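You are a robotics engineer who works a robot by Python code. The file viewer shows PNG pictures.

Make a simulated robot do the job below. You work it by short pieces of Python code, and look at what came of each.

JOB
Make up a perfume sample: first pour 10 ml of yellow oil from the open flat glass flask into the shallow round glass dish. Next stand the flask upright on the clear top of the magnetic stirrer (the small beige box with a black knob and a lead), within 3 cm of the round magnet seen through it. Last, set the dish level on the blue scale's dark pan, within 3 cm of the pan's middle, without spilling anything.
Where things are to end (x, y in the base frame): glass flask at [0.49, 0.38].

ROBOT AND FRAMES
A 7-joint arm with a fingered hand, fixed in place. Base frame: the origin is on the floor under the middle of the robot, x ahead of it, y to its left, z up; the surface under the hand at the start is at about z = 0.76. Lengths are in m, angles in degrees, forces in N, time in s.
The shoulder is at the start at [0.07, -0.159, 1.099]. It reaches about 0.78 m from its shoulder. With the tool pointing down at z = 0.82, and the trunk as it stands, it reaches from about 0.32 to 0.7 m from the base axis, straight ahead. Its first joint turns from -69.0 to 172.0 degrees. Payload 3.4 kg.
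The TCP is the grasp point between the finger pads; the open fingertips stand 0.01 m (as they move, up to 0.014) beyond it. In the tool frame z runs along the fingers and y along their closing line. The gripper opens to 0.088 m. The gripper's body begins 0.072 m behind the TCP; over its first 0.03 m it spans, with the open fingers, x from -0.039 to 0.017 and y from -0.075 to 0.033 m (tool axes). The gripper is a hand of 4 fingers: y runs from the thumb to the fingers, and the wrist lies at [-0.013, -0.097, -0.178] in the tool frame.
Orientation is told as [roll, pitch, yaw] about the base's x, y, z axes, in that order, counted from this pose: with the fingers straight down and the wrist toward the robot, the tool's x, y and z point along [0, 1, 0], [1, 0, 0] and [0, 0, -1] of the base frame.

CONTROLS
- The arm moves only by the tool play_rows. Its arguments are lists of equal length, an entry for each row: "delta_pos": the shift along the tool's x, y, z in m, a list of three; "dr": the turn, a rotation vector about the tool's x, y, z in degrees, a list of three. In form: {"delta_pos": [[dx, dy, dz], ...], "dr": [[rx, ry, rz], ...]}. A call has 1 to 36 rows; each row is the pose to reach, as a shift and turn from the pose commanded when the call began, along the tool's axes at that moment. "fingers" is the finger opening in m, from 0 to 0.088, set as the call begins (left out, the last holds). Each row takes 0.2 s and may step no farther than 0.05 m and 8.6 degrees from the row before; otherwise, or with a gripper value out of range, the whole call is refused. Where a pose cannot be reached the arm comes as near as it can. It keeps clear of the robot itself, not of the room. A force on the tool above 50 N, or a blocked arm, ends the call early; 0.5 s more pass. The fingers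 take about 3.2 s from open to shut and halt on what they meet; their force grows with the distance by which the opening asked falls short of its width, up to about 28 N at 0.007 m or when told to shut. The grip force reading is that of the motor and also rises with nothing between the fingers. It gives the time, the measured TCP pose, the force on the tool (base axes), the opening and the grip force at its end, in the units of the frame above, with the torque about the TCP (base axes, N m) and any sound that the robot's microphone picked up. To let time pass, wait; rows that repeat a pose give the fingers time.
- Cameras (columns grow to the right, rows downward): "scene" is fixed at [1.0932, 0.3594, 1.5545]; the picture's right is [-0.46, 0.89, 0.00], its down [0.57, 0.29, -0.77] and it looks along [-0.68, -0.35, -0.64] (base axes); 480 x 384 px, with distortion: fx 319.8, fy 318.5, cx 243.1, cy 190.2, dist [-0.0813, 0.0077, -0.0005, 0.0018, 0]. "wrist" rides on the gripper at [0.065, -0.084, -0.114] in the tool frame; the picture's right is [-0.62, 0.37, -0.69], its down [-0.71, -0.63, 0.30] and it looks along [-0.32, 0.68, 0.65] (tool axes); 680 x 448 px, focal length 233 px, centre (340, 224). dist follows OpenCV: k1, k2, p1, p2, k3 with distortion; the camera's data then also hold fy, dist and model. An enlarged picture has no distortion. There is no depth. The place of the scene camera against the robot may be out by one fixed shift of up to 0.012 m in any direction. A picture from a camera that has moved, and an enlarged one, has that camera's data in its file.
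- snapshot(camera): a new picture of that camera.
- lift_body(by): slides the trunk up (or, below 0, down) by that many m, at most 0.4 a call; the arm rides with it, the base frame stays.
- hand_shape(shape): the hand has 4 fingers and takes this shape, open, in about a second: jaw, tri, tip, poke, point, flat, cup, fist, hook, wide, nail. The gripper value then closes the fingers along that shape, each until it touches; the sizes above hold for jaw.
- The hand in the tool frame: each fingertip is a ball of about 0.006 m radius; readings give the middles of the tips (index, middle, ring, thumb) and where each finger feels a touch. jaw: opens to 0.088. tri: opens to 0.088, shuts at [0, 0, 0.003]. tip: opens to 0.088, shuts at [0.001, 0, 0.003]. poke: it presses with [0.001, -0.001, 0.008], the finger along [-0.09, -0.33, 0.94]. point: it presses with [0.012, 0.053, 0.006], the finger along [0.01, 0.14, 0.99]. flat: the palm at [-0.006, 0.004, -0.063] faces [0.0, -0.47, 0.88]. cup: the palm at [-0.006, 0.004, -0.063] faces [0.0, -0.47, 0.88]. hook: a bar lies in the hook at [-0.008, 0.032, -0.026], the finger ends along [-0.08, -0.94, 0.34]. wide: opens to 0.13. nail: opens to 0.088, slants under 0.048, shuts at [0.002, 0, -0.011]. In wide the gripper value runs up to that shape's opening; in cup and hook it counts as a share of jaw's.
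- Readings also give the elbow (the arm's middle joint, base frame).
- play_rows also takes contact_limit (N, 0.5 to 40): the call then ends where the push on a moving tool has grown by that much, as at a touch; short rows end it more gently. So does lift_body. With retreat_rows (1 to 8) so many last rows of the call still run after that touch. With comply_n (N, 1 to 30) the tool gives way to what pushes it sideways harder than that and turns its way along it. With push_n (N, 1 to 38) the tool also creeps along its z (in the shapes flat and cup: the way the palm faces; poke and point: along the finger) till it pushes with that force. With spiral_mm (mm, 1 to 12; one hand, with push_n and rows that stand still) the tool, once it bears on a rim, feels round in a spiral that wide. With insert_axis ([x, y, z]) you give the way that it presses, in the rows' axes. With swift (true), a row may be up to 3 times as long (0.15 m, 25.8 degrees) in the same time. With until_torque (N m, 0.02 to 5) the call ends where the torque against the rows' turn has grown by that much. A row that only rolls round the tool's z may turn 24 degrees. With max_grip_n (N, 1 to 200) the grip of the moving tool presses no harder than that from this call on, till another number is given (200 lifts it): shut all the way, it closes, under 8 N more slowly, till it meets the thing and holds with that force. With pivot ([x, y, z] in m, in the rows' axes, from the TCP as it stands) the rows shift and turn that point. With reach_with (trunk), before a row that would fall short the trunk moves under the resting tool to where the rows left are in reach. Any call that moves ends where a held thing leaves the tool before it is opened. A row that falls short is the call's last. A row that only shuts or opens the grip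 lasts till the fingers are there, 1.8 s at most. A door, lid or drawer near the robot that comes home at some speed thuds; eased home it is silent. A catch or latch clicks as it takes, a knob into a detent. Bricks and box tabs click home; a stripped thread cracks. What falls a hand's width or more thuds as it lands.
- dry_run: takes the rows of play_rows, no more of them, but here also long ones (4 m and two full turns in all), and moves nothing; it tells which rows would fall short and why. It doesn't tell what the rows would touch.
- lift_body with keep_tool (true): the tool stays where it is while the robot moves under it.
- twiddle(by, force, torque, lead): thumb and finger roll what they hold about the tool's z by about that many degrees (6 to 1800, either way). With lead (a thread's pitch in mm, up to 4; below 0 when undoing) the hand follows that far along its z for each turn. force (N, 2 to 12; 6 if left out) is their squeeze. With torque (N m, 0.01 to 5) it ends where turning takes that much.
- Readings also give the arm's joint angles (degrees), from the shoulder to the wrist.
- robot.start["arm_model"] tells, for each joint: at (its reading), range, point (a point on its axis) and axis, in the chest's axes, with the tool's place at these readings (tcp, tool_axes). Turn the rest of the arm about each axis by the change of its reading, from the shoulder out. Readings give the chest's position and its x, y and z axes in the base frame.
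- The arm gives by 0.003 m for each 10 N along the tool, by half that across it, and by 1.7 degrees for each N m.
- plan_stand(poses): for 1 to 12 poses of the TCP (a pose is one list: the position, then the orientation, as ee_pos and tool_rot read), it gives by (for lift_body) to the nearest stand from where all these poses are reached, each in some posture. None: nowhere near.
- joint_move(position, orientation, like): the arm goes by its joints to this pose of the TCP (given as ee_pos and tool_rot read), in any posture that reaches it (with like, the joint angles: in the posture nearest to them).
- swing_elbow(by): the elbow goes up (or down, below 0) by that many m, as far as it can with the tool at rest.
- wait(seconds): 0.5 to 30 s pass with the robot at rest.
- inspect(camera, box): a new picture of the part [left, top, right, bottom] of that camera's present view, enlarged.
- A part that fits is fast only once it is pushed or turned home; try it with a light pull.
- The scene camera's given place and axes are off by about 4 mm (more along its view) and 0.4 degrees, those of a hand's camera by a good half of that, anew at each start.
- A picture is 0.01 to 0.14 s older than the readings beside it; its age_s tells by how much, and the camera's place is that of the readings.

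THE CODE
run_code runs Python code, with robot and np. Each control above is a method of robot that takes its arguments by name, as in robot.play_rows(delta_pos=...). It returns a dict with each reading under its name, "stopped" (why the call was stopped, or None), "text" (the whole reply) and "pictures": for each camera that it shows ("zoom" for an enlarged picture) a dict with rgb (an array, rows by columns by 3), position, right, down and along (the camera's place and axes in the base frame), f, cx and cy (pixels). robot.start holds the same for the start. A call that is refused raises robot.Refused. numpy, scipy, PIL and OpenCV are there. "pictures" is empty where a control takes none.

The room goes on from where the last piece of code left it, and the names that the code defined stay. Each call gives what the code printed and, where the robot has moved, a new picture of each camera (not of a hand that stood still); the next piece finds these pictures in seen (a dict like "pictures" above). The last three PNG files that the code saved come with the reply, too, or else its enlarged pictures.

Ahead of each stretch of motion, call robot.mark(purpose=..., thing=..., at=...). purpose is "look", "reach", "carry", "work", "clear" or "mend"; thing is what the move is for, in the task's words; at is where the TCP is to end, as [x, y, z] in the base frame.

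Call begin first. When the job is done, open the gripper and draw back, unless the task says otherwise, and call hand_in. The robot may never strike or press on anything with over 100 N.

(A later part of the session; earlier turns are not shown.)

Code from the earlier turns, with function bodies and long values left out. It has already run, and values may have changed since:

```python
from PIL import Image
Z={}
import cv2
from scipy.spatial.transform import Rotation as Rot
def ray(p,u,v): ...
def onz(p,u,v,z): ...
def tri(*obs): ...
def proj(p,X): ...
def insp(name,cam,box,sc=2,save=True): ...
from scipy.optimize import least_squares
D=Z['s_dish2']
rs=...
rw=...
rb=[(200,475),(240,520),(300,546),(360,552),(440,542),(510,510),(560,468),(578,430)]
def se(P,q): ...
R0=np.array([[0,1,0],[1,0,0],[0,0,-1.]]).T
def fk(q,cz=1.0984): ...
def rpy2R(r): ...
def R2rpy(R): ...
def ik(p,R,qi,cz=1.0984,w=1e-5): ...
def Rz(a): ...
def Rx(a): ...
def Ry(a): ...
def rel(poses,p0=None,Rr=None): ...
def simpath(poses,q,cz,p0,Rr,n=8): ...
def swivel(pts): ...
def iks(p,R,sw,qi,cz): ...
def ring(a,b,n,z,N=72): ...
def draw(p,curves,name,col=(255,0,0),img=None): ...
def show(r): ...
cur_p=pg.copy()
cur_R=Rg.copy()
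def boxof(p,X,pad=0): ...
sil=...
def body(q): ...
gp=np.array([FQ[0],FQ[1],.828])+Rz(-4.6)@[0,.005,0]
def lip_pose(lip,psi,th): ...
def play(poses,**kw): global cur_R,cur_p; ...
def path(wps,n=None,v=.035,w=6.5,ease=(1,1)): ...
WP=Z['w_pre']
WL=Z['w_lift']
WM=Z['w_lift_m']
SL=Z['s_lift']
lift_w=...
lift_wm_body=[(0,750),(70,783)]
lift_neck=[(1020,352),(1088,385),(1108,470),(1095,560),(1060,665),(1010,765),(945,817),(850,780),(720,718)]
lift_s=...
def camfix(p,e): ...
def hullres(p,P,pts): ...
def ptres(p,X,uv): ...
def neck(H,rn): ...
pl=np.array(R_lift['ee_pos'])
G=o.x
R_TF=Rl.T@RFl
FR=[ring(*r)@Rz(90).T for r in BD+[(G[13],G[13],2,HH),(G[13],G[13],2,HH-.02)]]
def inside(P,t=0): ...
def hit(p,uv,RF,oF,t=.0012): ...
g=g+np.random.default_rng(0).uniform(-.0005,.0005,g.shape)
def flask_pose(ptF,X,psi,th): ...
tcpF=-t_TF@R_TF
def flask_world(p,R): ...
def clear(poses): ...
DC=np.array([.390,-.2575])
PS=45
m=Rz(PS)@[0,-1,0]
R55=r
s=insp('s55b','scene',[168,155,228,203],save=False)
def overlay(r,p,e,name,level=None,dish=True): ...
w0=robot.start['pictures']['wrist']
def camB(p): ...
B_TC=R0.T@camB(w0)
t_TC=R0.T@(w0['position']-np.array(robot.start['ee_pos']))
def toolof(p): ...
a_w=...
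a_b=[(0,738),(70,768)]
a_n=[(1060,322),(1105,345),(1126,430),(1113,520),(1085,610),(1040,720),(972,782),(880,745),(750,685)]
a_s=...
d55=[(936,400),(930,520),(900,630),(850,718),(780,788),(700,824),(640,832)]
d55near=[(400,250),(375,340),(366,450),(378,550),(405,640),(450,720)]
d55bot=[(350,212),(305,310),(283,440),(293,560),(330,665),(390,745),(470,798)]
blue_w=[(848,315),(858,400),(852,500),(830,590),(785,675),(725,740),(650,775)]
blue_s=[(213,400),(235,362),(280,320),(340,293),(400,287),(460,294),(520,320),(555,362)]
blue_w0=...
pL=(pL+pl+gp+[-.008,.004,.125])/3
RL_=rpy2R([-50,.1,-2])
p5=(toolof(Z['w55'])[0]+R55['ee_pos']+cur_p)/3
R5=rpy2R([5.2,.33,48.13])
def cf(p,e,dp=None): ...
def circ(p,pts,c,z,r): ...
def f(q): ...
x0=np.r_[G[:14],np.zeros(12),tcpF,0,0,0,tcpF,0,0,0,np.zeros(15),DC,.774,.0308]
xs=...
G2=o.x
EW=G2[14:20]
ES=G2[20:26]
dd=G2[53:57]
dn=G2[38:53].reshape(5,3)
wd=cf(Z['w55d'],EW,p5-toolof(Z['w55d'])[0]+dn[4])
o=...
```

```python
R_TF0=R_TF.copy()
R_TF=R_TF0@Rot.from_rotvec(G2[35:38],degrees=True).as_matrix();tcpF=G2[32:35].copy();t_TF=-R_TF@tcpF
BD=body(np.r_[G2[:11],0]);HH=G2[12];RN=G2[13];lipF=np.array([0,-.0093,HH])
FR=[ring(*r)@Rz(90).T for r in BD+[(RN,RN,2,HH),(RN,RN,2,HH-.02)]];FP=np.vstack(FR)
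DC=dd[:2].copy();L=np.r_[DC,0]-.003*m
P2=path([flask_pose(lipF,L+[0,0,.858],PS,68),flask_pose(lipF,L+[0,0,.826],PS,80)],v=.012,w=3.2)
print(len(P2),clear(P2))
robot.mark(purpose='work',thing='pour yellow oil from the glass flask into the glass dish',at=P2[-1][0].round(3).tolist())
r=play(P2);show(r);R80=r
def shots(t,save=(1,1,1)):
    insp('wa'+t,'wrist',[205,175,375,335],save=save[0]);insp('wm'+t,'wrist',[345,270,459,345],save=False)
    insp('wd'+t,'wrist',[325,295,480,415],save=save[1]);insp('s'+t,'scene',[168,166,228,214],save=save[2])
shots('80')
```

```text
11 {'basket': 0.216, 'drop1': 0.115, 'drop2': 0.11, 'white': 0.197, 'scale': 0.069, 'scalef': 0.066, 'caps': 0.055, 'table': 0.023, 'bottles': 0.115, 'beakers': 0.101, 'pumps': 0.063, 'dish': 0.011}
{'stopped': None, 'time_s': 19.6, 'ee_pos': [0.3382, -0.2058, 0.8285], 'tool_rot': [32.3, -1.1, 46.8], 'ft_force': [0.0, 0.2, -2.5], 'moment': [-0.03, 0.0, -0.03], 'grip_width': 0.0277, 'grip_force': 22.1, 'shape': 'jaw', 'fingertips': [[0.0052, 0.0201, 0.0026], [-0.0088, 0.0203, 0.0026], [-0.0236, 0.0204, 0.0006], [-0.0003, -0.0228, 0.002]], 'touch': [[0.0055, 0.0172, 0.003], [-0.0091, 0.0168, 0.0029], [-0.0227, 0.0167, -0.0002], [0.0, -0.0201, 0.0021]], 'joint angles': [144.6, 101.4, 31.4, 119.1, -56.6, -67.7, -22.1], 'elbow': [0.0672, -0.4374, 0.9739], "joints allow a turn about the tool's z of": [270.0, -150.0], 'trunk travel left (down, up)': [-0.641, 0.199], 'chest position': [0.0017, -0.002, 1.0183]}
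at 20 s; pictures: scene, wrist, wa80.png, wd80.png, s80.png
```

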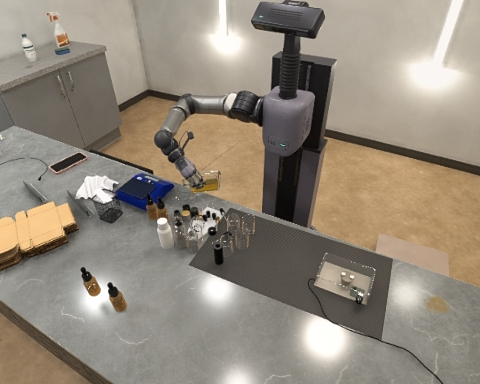

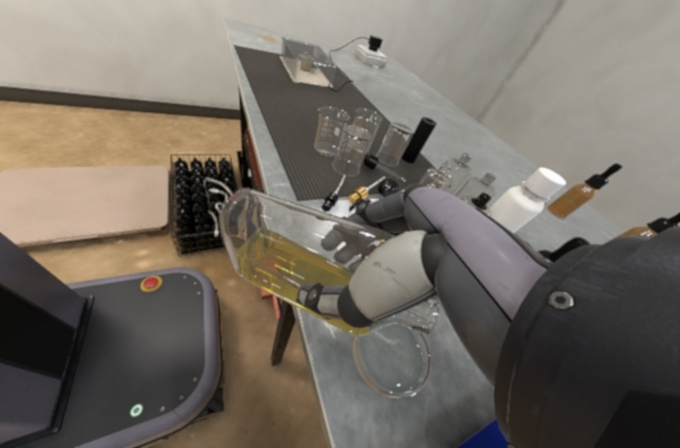

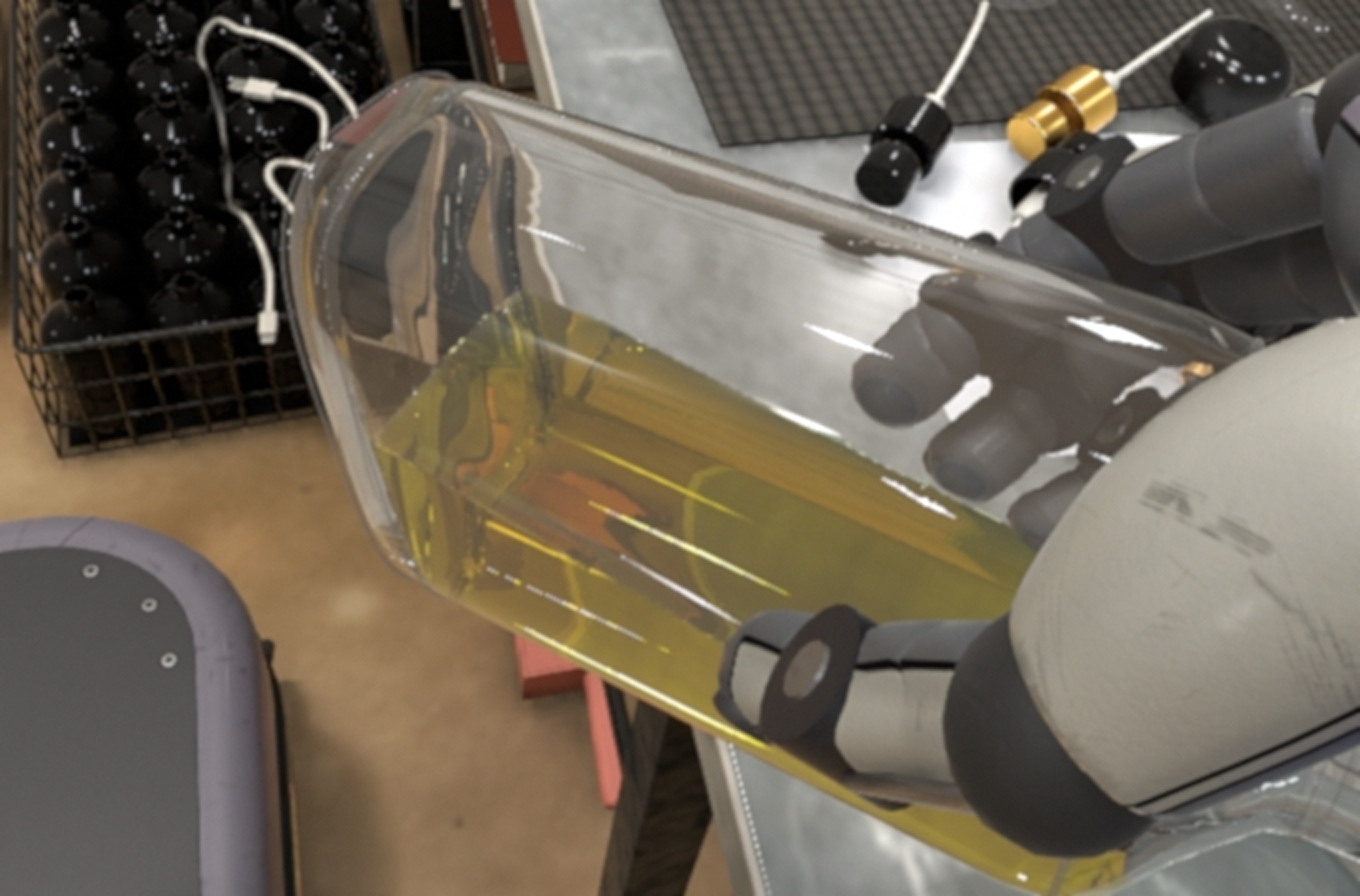

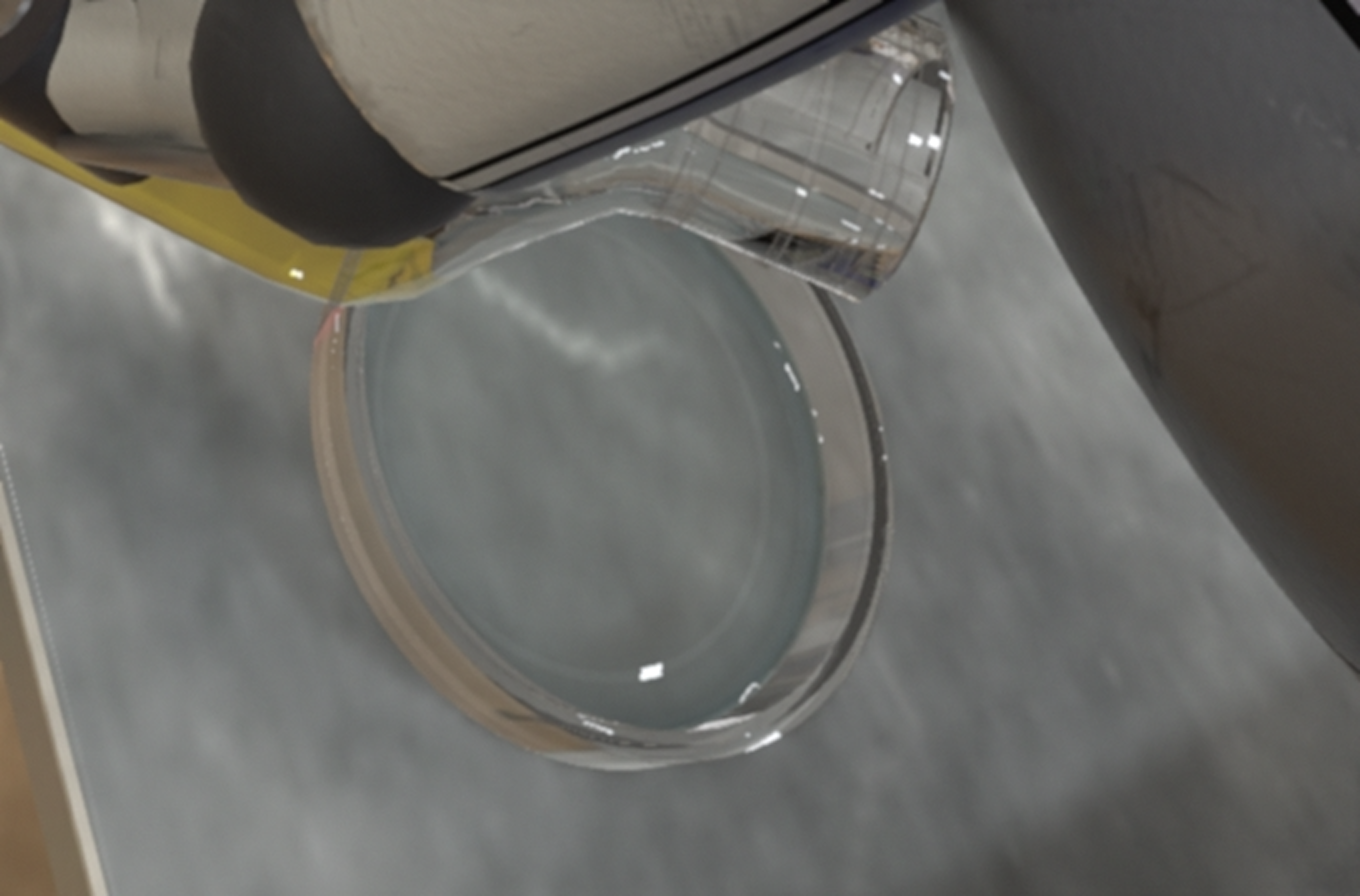

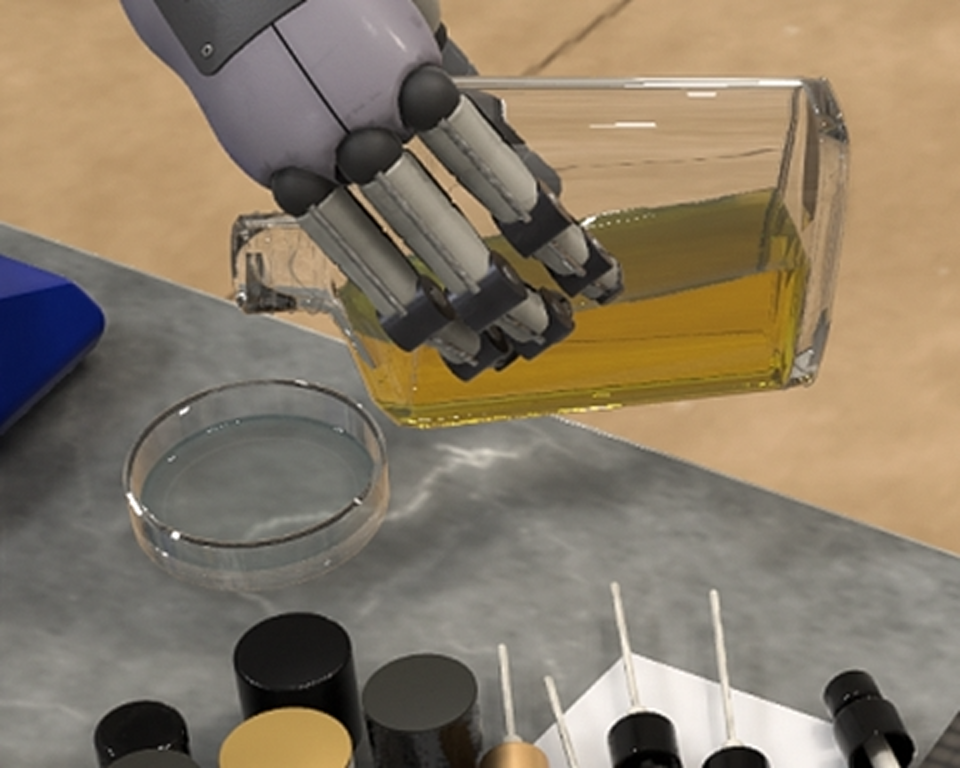

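```python
insp('w_stir2','wrist',[255,25,369,100])
zs=np.array([0,.003,.098,.102,.106,.110,.114,.118,.121,.138])
aa=np.array([.038,.040,.0444,.0425,.0375,.029,.021,.014,.0115,.0115])
bb=np.array([.0161,.0181,.0196,.0191,.018,.016,.014,.012,.0115,.0115])
nn=np.array([3.35,3.35,3.35,3.25,3.05,2.7,2.4,2.1,2,2])
def flevel(t,pts,th):
    p=Z['wa'+t];pt,Rt=toolof(p);RF,oF=flask_world(pt,Rt)
    lip=RF@lipF+oF
    print('tilt',np.degrees(np.arccos(RF[2,2])),'lip',lip,'level-lip mm',[round(1000*(hit(camfix(p,EW),uv,RF,oF)[2]-lip[2]),2) for uv in pts])
flevel('80',[(400,455),(460,490),(600,570),(725,640)],80)
RF,oF=flask_world(cur_p,cur_R)
print([round(1000*(hit(dict(camfix(Z['s80'],ES)),uv,RF,oF)[2]-.826),2) for uv in[]])
for t,zb in((.0015,.004),(.002,.006),(.0025,.006),(.003,.009)):
    cav=g[inside(g,t)&(g[:,2]>zb)]
    n0=(cav[:,2]<.0528).sum()
    print(t,zb,n0/1000,{th:round(1000*np.sort(((cav-lipF)@Rx(th).T)[:,2])[n0],1) for th in range(80,92,2)})
oT=np.array([G2[0],G2[1],.761+G2[11]]);RT=Rz(G2[2]-90)
print([round(hit(cf(WP,EW,dn[2]),uv,RT,oT)[2]-oT[2],4) for uv in[(800,217),(770,255),(730,315),(700,400),(688,500),(688,600),(690,680)]])
Image.fromarray(Z['wm80']['rgb']).save('wm80.png')
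insp('wdd80','wrist',[340,315,454,405]);
```

```text
tilt 79.92152549416512 lip [ 0.3884 -0.2566  0.8255] level-lip mm [np.float64(-10.43), np.float64(-10.4), np.float64(-10.03), np.float64(-9.44)]
[]
0.0015 0.004 118.812 {80: np.float64(-9.0), 82: np.float64(-6.3), 84: np.float64(-3.5), 86: np.float64(-0.8), 88: np.float64(1.7), 90: np.float64(4.3)}
0.002 0.006 109.441 {80: np.float64(-9.5), 82: np.float64(-6.8), 84: np.float64(-4.1), 86: np.float64(-1.4), 88: np.float64(1.2), 90: np.float64(3.7)}
0.0025 0.006 104.812 {80: np.float64(-9.4), 82: np.float64(-6.7), 84: np.float64(-4.0), 86: np.float64(-1.3), 88: np.float64(1.3), 90: np.float64(3.8)}
0.003 0.009 94.061 {80: np.float64(-10.2), 82: np.float64(-7.5), 84: np.float64(-4.9), 86: np.float64(-2.2), 88: np.float64(0.4), 90: np.float64(2.9)}
[np.float64(0.0512), np.float64(0.0512), np.float64(0.0511), np.float64(0.051), np.float64(0.051), np.float64(0.051), np.float64(0.0507)]
at 20 s; pictures: w_stir2.png, wm80.png, wdd80.png
```

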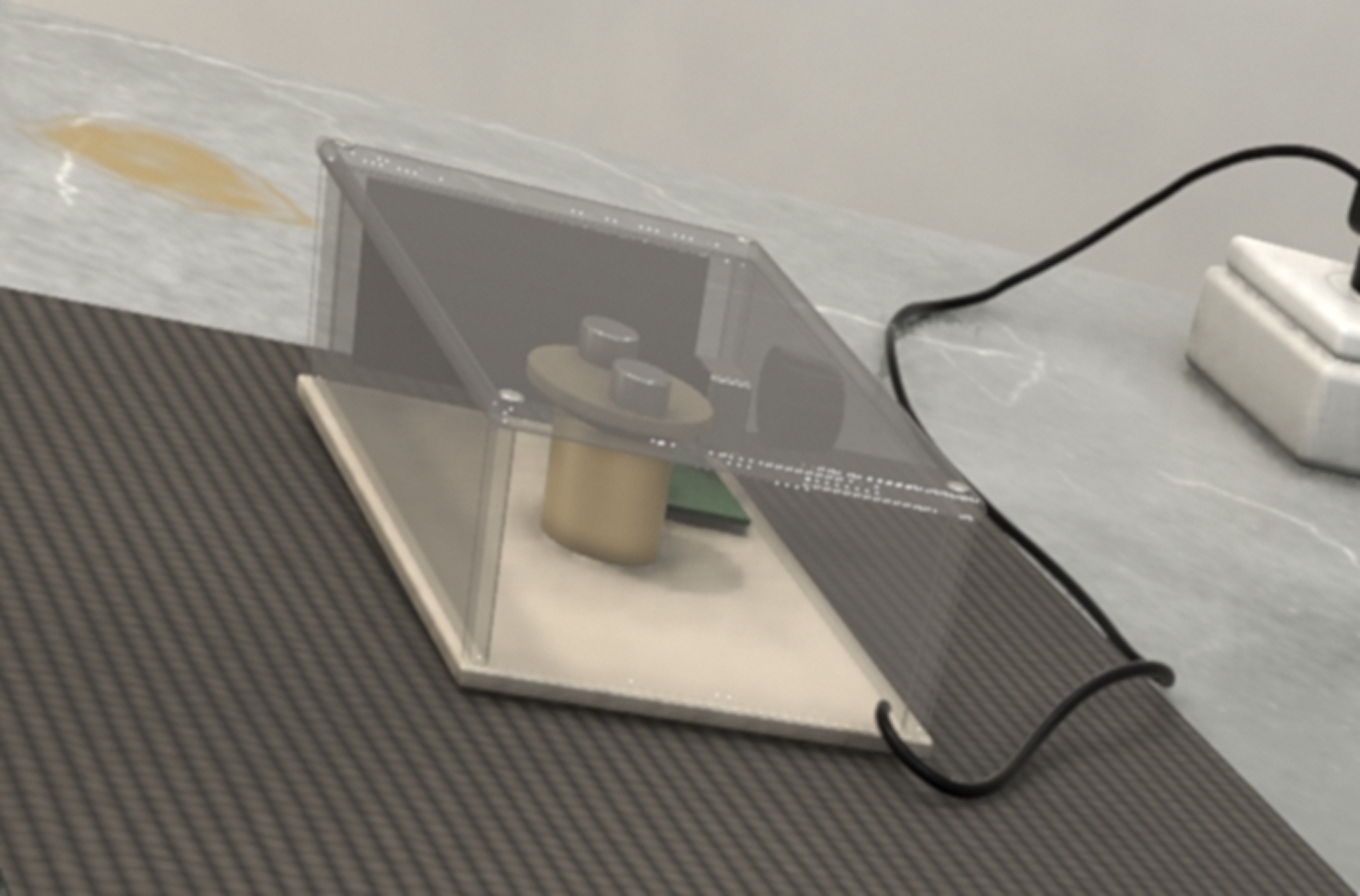

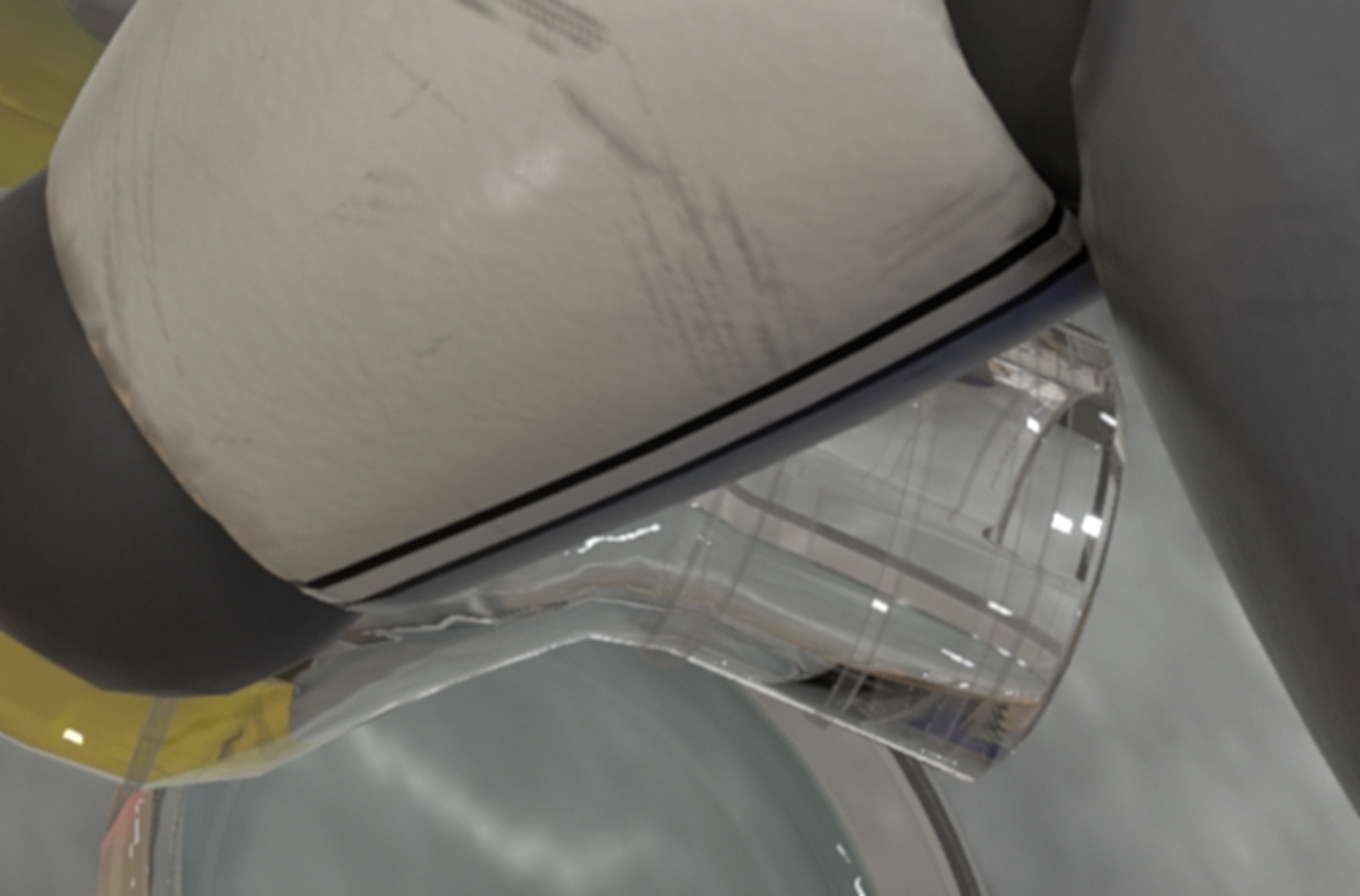

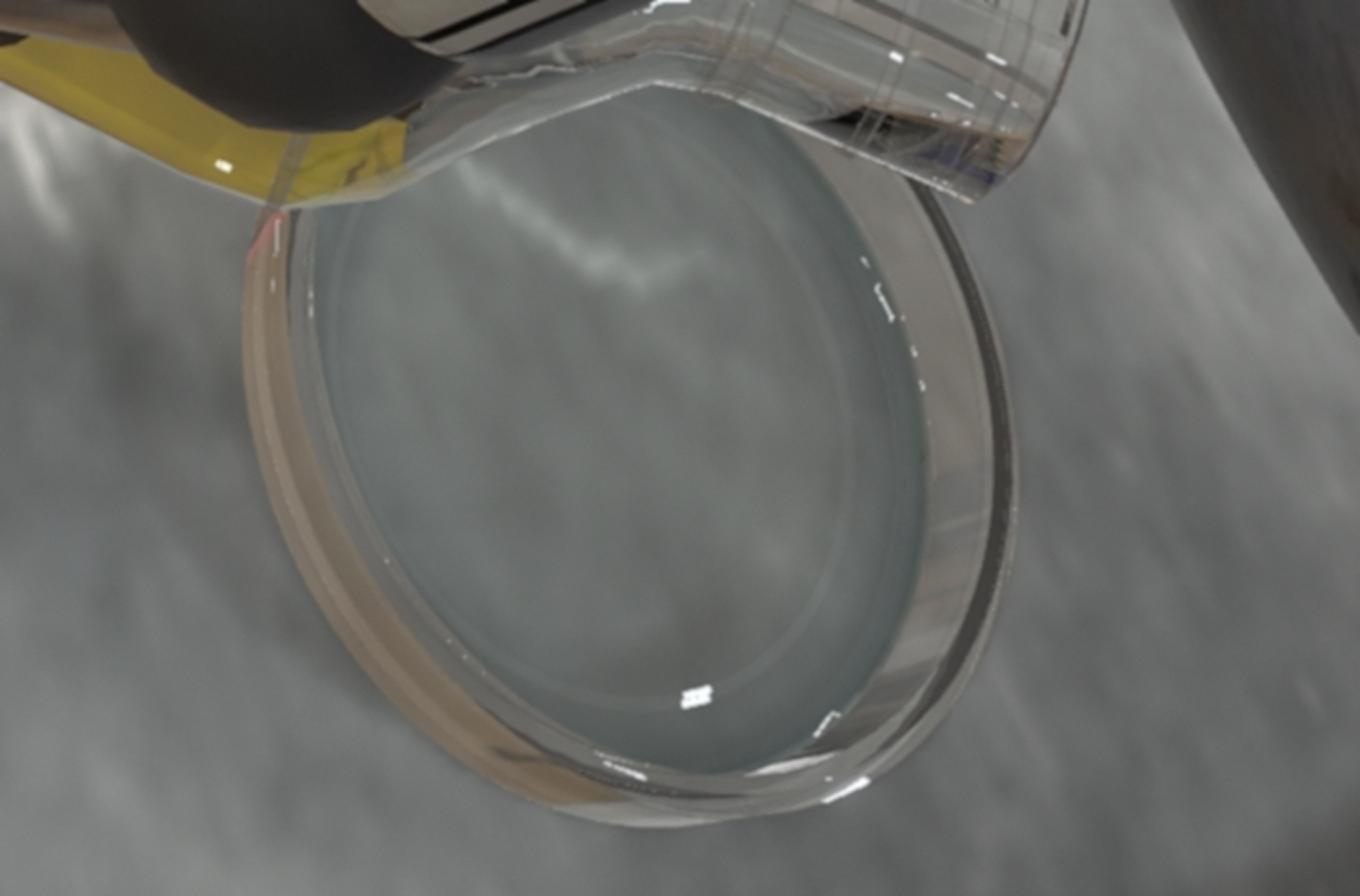

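```python
ZL=.817
r=play(path([flask_pose(lipF,L+[0,0,ZL],PS,86)],n=7));show(r)
def shots(t,save=(1,1,1)):
    insp('wd'+t,'wrist',[355,300,475,405],save=save[1]);insp('wa'+t,'wrist',[205,175,375,335],save=save[0])
    insp('s'+t,'scene',[168,174,218,214],save=save[2])
shots('86')
```

```text
{'stopped': None, 'time_s': 21.9, 'ee_pos': [0.3388, -0.2054, 0.8253], 'tool_rot': [38.3, -1.3, 46.7], 'ft_force': [0.3, 0.7, -3.8], 'moment': [0.0, 0.0, -0.03], 'grip_width': 0.0278, 'grip_force': 22.0, 'shape': 'jaw', 'fingertips': [[0.0052, 0.0201, 0.0026], [-0.0088, 0.0203, 0.0026], [-0.0236, 0.0204, 0.0006], [-0.0003, -0.0228, 0.002]], 'touch': [[0.0056, 0.0166, 0.0028], [-0.0083, 0.017, 0.0034], [-0.0226, 0.0183, -0.0008], [-0.0004, -0.0199, 0.0012]], 'joint angles': [145.2, 98.2, 27.2, 114.9, -49.0, -67.3, -25.6], 'elbow': [0.0734, -0.4371, 0.982], "joints allow a turn about the tool's z of": [260.0, -140.0], 'trunk travel left (down, up)': [-0.641, 0.199], 'chest position': [0.0018, -0.002, 1.0183]}
at 22 s; pictures: scene, wrist, wd86.png, wa86.png, s86.png
```

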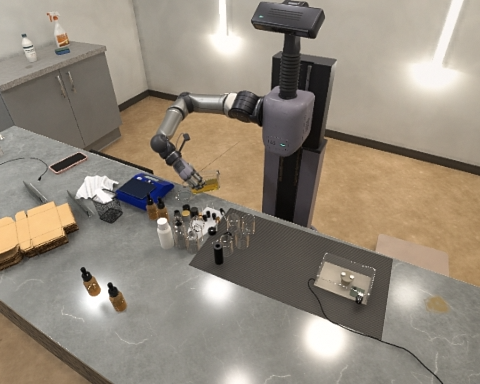

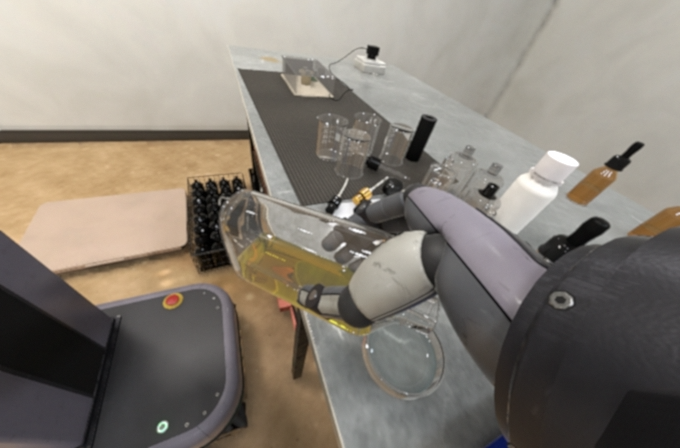

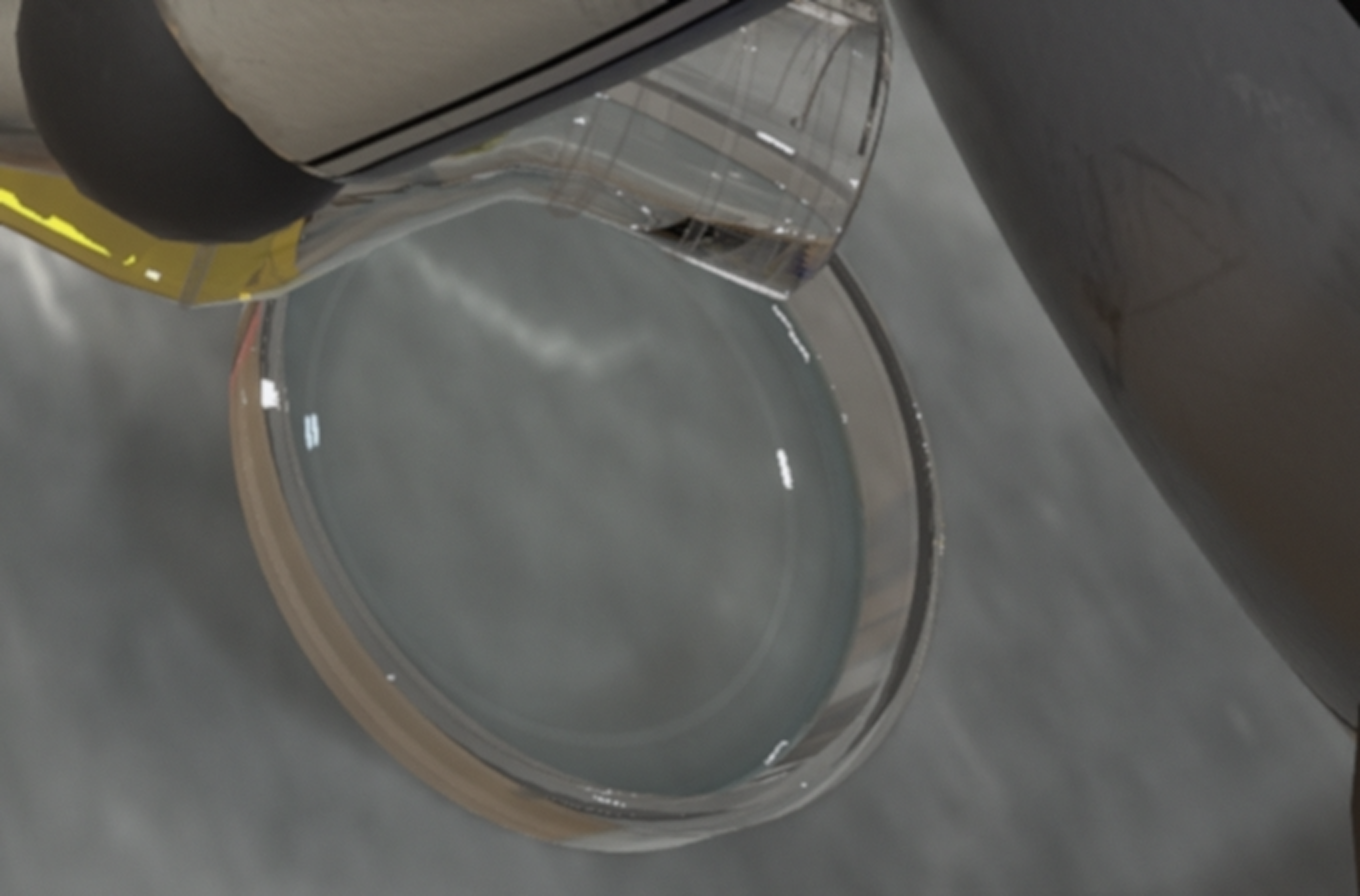

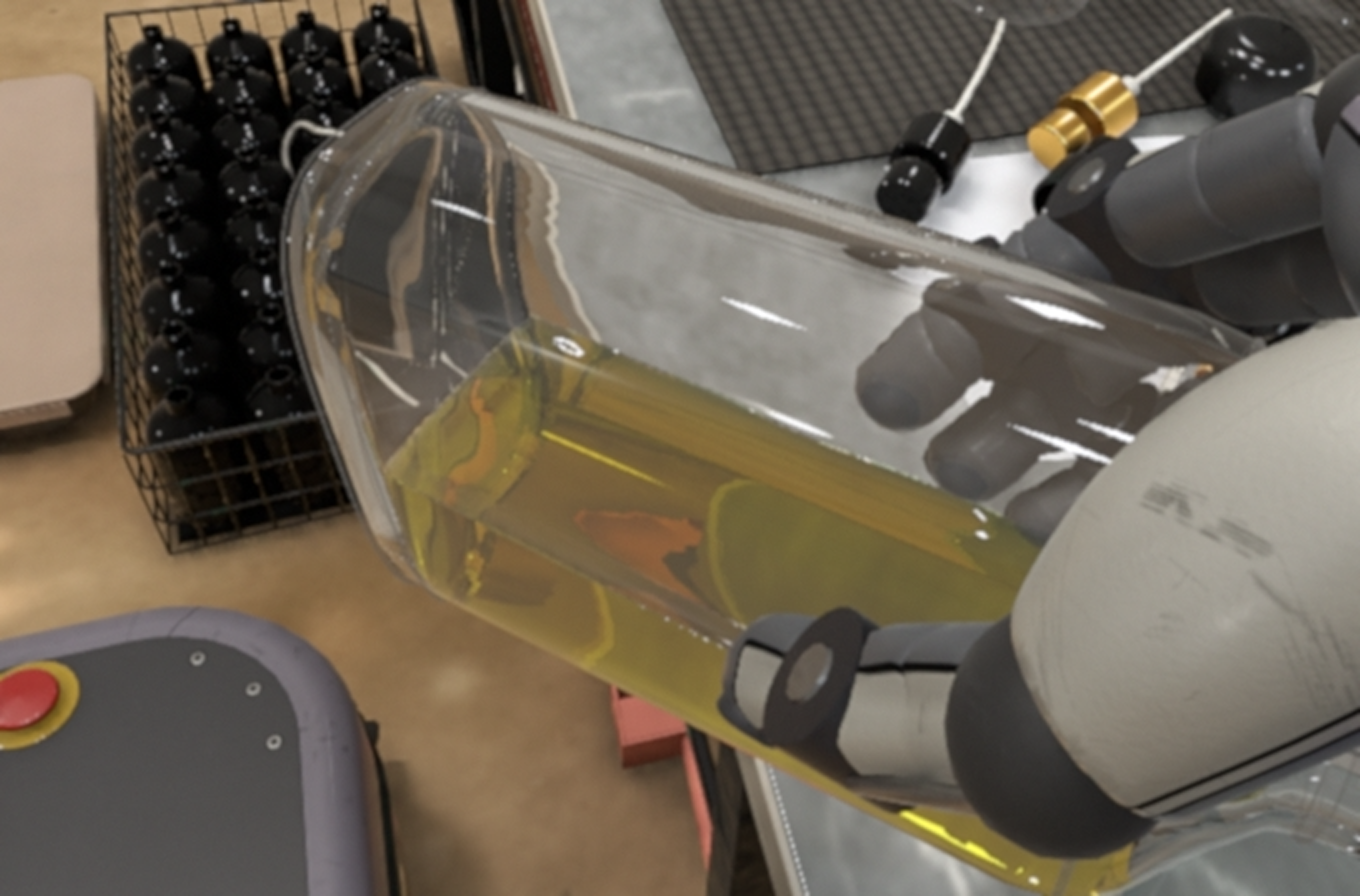

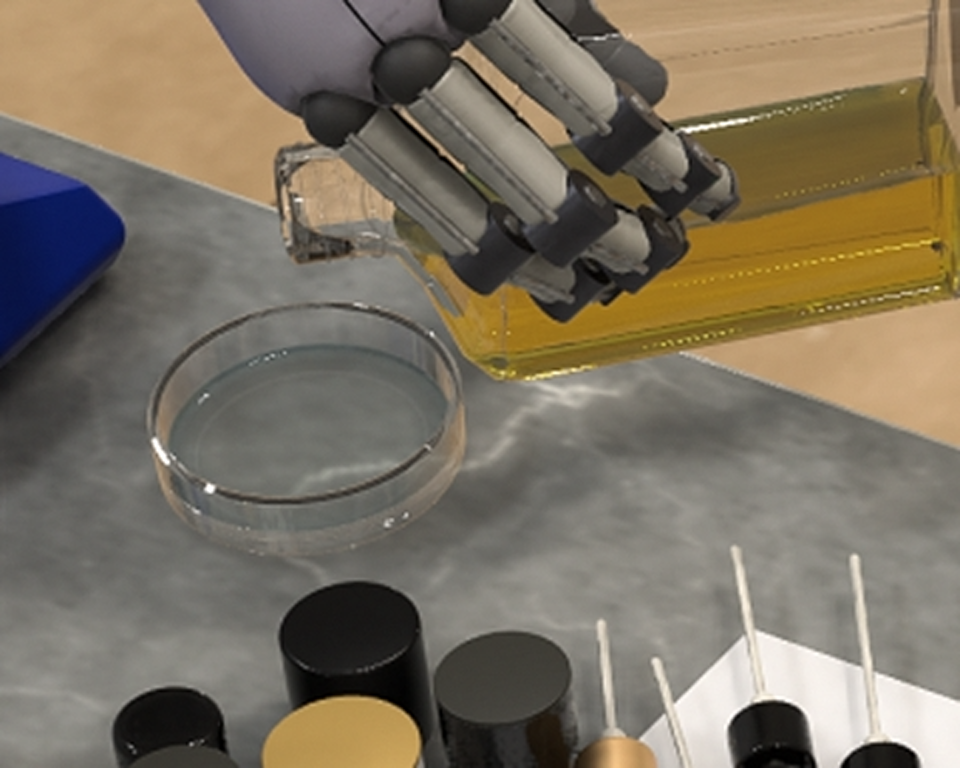

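```python
flevel('86',[(410,485),(480,520),(600,580),(725,642)],86)
rim86=[(842,252),(890,335),(922,420),(944,540),(933,640),(895,725),(840,785),(780,818)]
bot86=[(232,380),(233,460),(262,565),(320,675),(400,768),(480,820),(560,847),(630,853)]
p=camfix(Z['wd86'],EW)
o=least_squares(lambda q:np.r_[hullres(p,ring(q[3],q[3],2,q[2])+np.r_[q[:2],0],rim86),hullres(p,ring(q[3],q[3],2,q[2]-.0131)+np.r_[q[:2],0],bot86),(q[2]-.7739)*.3]*1000,[.39,-.259,.774,.0308]);print(o.x,o.fun)
DC2=o.x[:2]
def strip(p,c,rr=.0287,az=45):
    p=camfix(p,EW);d=c-p['position'][:2];a0=np.arctan2(d[1],d[0])
    A=a0+np.radians(np.linspace(-az,10,220));zz=np.arange(.782,.758,-.00005)
    AA,ZZ=np.meshgrid(A,zz);X=np.stack([c[0]+rr*np.cos(AA),c[1]+rr*np.sin(AA),ZZ],-1)
    uv=proj(p,X.reshape(-1,3)).reshape(len(zz),-1,2).astype(np.float32)-.5
    return cv2.remap(p['rgb'],uv[...,0],uv[...,1],cv2.INTER_LINEAR),zz
def gauge(names):
    ims=[]
    for n in names:
        im,zz=strip(Z[n],DC2);gray=cv2.GaussianBlur(im.astype(np.float32).mean(2),(0,0),2)
        gr_=np.gradient(gray,axis=0);lo,hi=110,235
        e=gr_[lo:hi].argmax(0)+lo;x=np.arange(len(e));ok=x<150
        for _ in range(4):
            c=np.polyfit(x[ok],e[ok],1);ok=abs(np.polyval(c,x)-e)<max(3,1.5*np.std((np.polyval(c,x)-e)[ok]))
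        sh=np.polyval(c,x)-160
        yy,xx=np.mgrid[:len(zz),:len(x)].astype(np.float32)
        al=cv2.remap(im,xx,(yy+sh).astype(np.float32),cv2.INTER_LINEAR,borderMode=cv2.BORDER_REPLICATE)
        pr=al[:,50:140].astype(float).mean(1);from scipy.ndimage import gaussian_filter1d as gf
        d=np.linalg.norm(gf(pr,2.5,axis=0,order=1),axis=1);k=d[190:420].argmax()+190
        print(n,'edge below rim mm',(k-160)*.05)
        al=np.clip((al.astype(float)-50)*2.5,0,255).astype(np.uint8)
        for mm in range(0,15): cv2.line(al,(0,160+20*mm),(10,160+20*mm),(255,0,0),1);cv2.putText(al,str(mm),(12,164+20*mm),0,.35,(255,0,0))
        cv2.line(al,(90,k),(110,k),(255,0,0),1);ims.append(al)
    Image.fromarray(cv2.resize(np.hstack(ims),None,fx=1.5,fy=1.5)).save('gauge.png')
gauge(['wdd80','wd86'])
```

```text
tilt 85.91175755474646 lip [ 0.3881 -0.2575  0.8161] level-lip mm [np.float64(-2.9), np.float64(-2.54), np.float64(-1.97), np.float64(-1.3)]
[ 0.3899 -0.2594  0.7739  0.0307] [ 0.126  -0.1184 -0.2676  0.0027  0.0691  0.0789  0.2298  0.2645 -0.0195
  0.1256 -0.0702 -0.04    0.2179  0.064  -0.2574 -0.4513 -0.0013]
wdd80 edge below rim mm 9.700000000000001
wd86 edge below rim mm 11.0
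at 22 s; pictures: gauge.png
```

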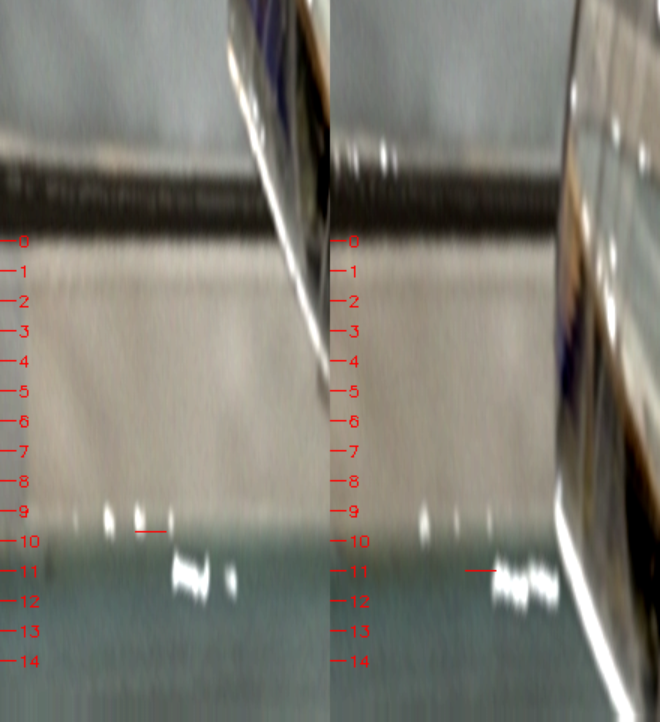

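```python
from scipy.ndimage import gaussian_filter1d as gf
def gauge(names):
    ims=[]
    for n in names:
        im,zz=strip(Z[n],DC2);gray=cv2.GaussianBlur(im.astype(np.float32).mean(2),(0,0),2)
        gr_=np.gradient(gray,axis=0);lo,hi=110,235
        e=gr_[lo:hi].argmax(0)+lo;x=np.arange(len(e));ok=x<140
        for _ in range(4):
            c=np.polyfit(x[ok],e[ok],1);ok=(x<140)&(abs(np.polyval(c,x)-e)<max(3,1.5*np.std((np.polyval(c,x)-e)[ok])))
        sh=np.polyval(c,x)-160
        yy,xx=np.mgrid[:len(zz),:len(x)].astype(np.float32)
        al=cv2.remap(im,xx,(yy+sh).astype(np.float32),cv2.INTER_LINEAR,borderMode=cv2.BORDER_REPLICATE)
        pr=np.median(al[:,40:125].astype(float),1)
        d=np.linalg.norm(gf(pr,4,axis=0,order=1),axis=1);k=d[200:420].argmax()+200
        print(n,'edge below rim mm',(k-160)*.05)
        al=np.clip((al.astype(float)-40)*2,0,255).astype(np.uint8)
        for mm in range(0,15): cv2.line(al,(0,160+20*mm),(10,160+20*mm),(255,0,0),1);cv2.putText(al,str(mm),(12,164+20*mm),0,.35,(255,0,0))
        cv2.line(al,(75,k),(90,k),(255,0,0),1);ims.append(al)
    Image.fromarray(cv2.resize(np.hstack(ims),None,fx=1.5,fy=1.5)).save('gauge.png')
r=play(path([flask_pose(lipF,L+[0,0,ZL],PS,87.5)],n=3));print(r['time_s'],r['ee_pos'],r['tool_rot'],r.get('sound'))
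shots('87',(0,1,1));gauge(['wd86','wd87'])
```

```text
23.3 [0.3372, -0.2064, 0.827] [39.8, -1.5, 46.5] None
wd86 edge below rim mm 9.850000000000001
wd87 edge below rim mm 11.15
at 24 s; pictures: scene, wrist, wd87.png, s87.png, gauge.png
```

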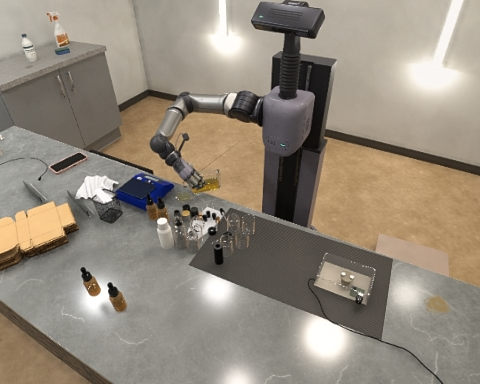

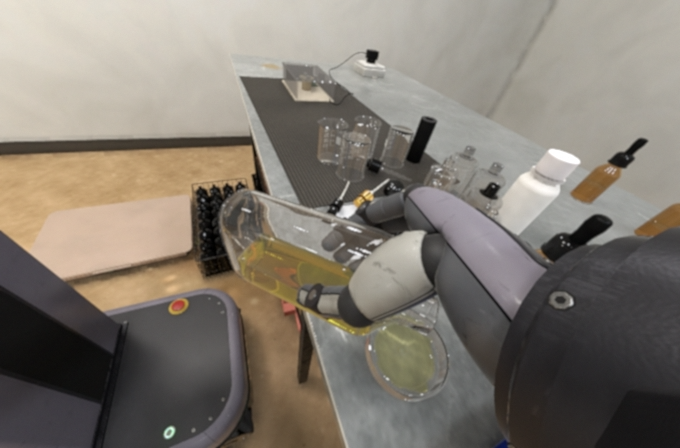

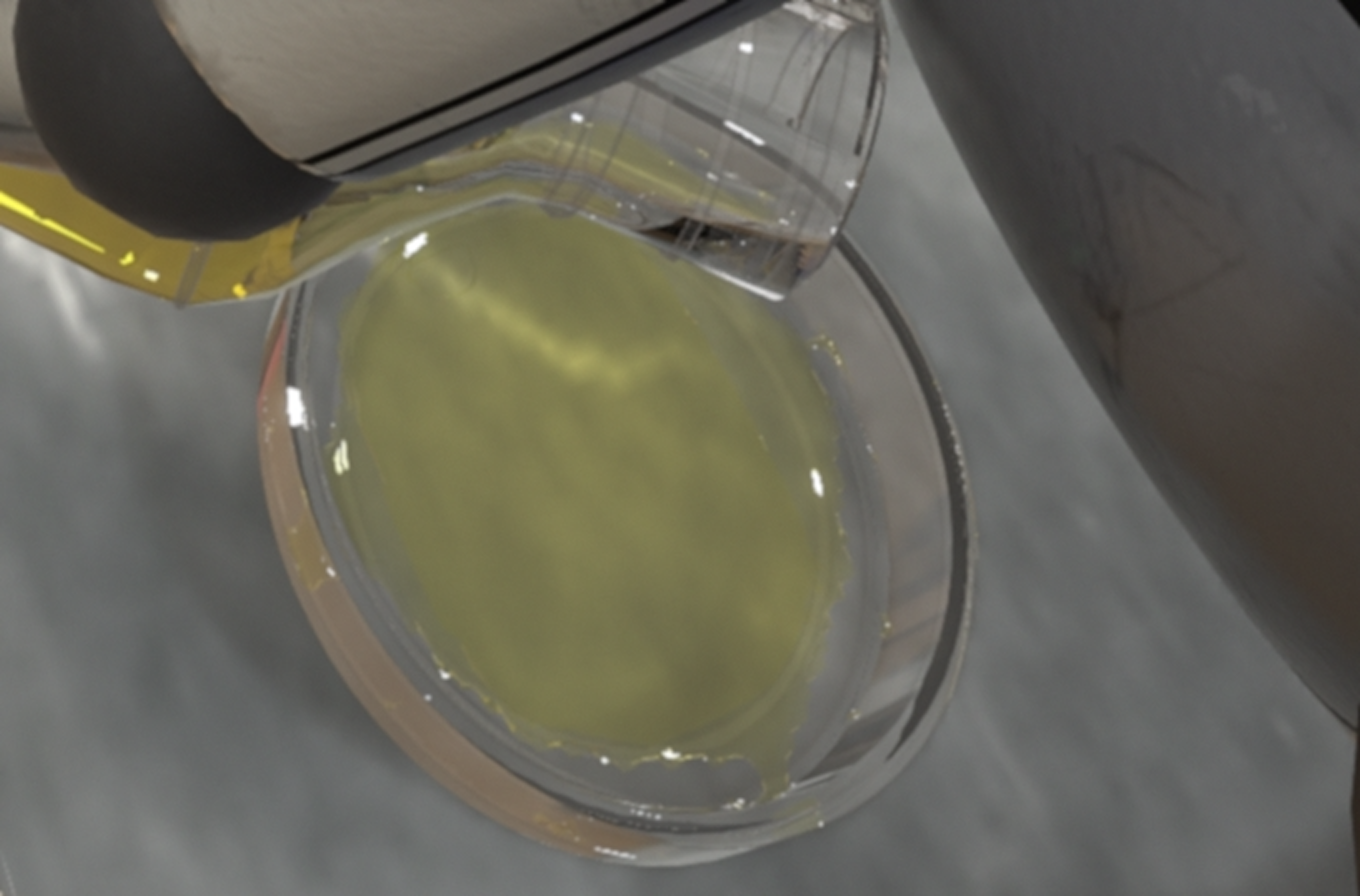

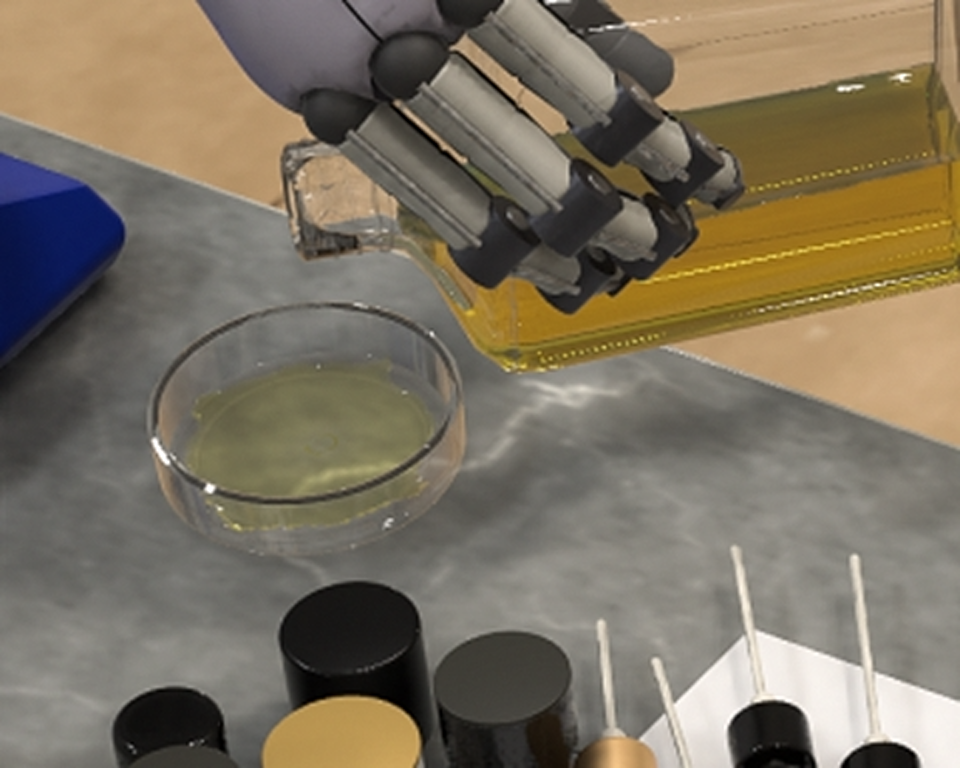

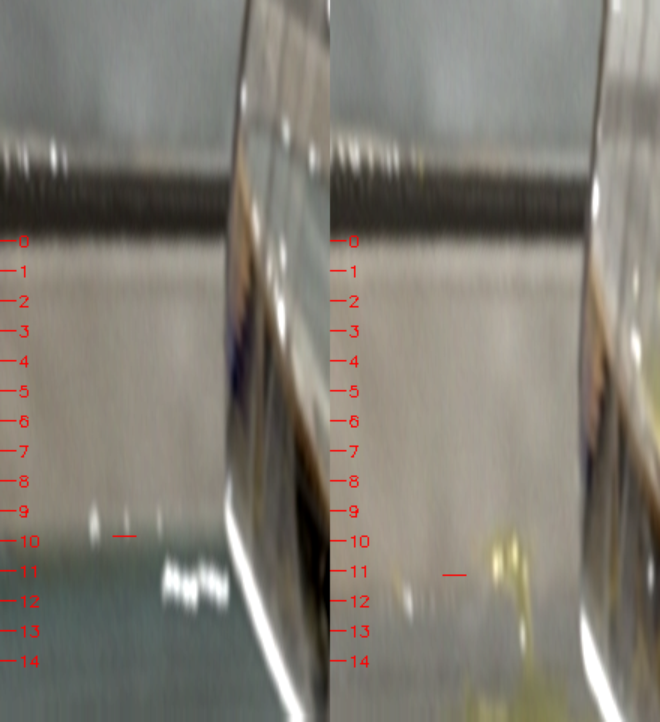

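```python
shots('87b',(0,1,1));gauge(['wd86','wd87','wd87b'])
```

```text
wd86 edge below rim mm 9.850000000000001
wd87 edge below rim mm 11.15
wd87b edge below rim mm 11.850000000000001
at 24 s; pictures: wd87b.png, s87b.png, gauge.png
```

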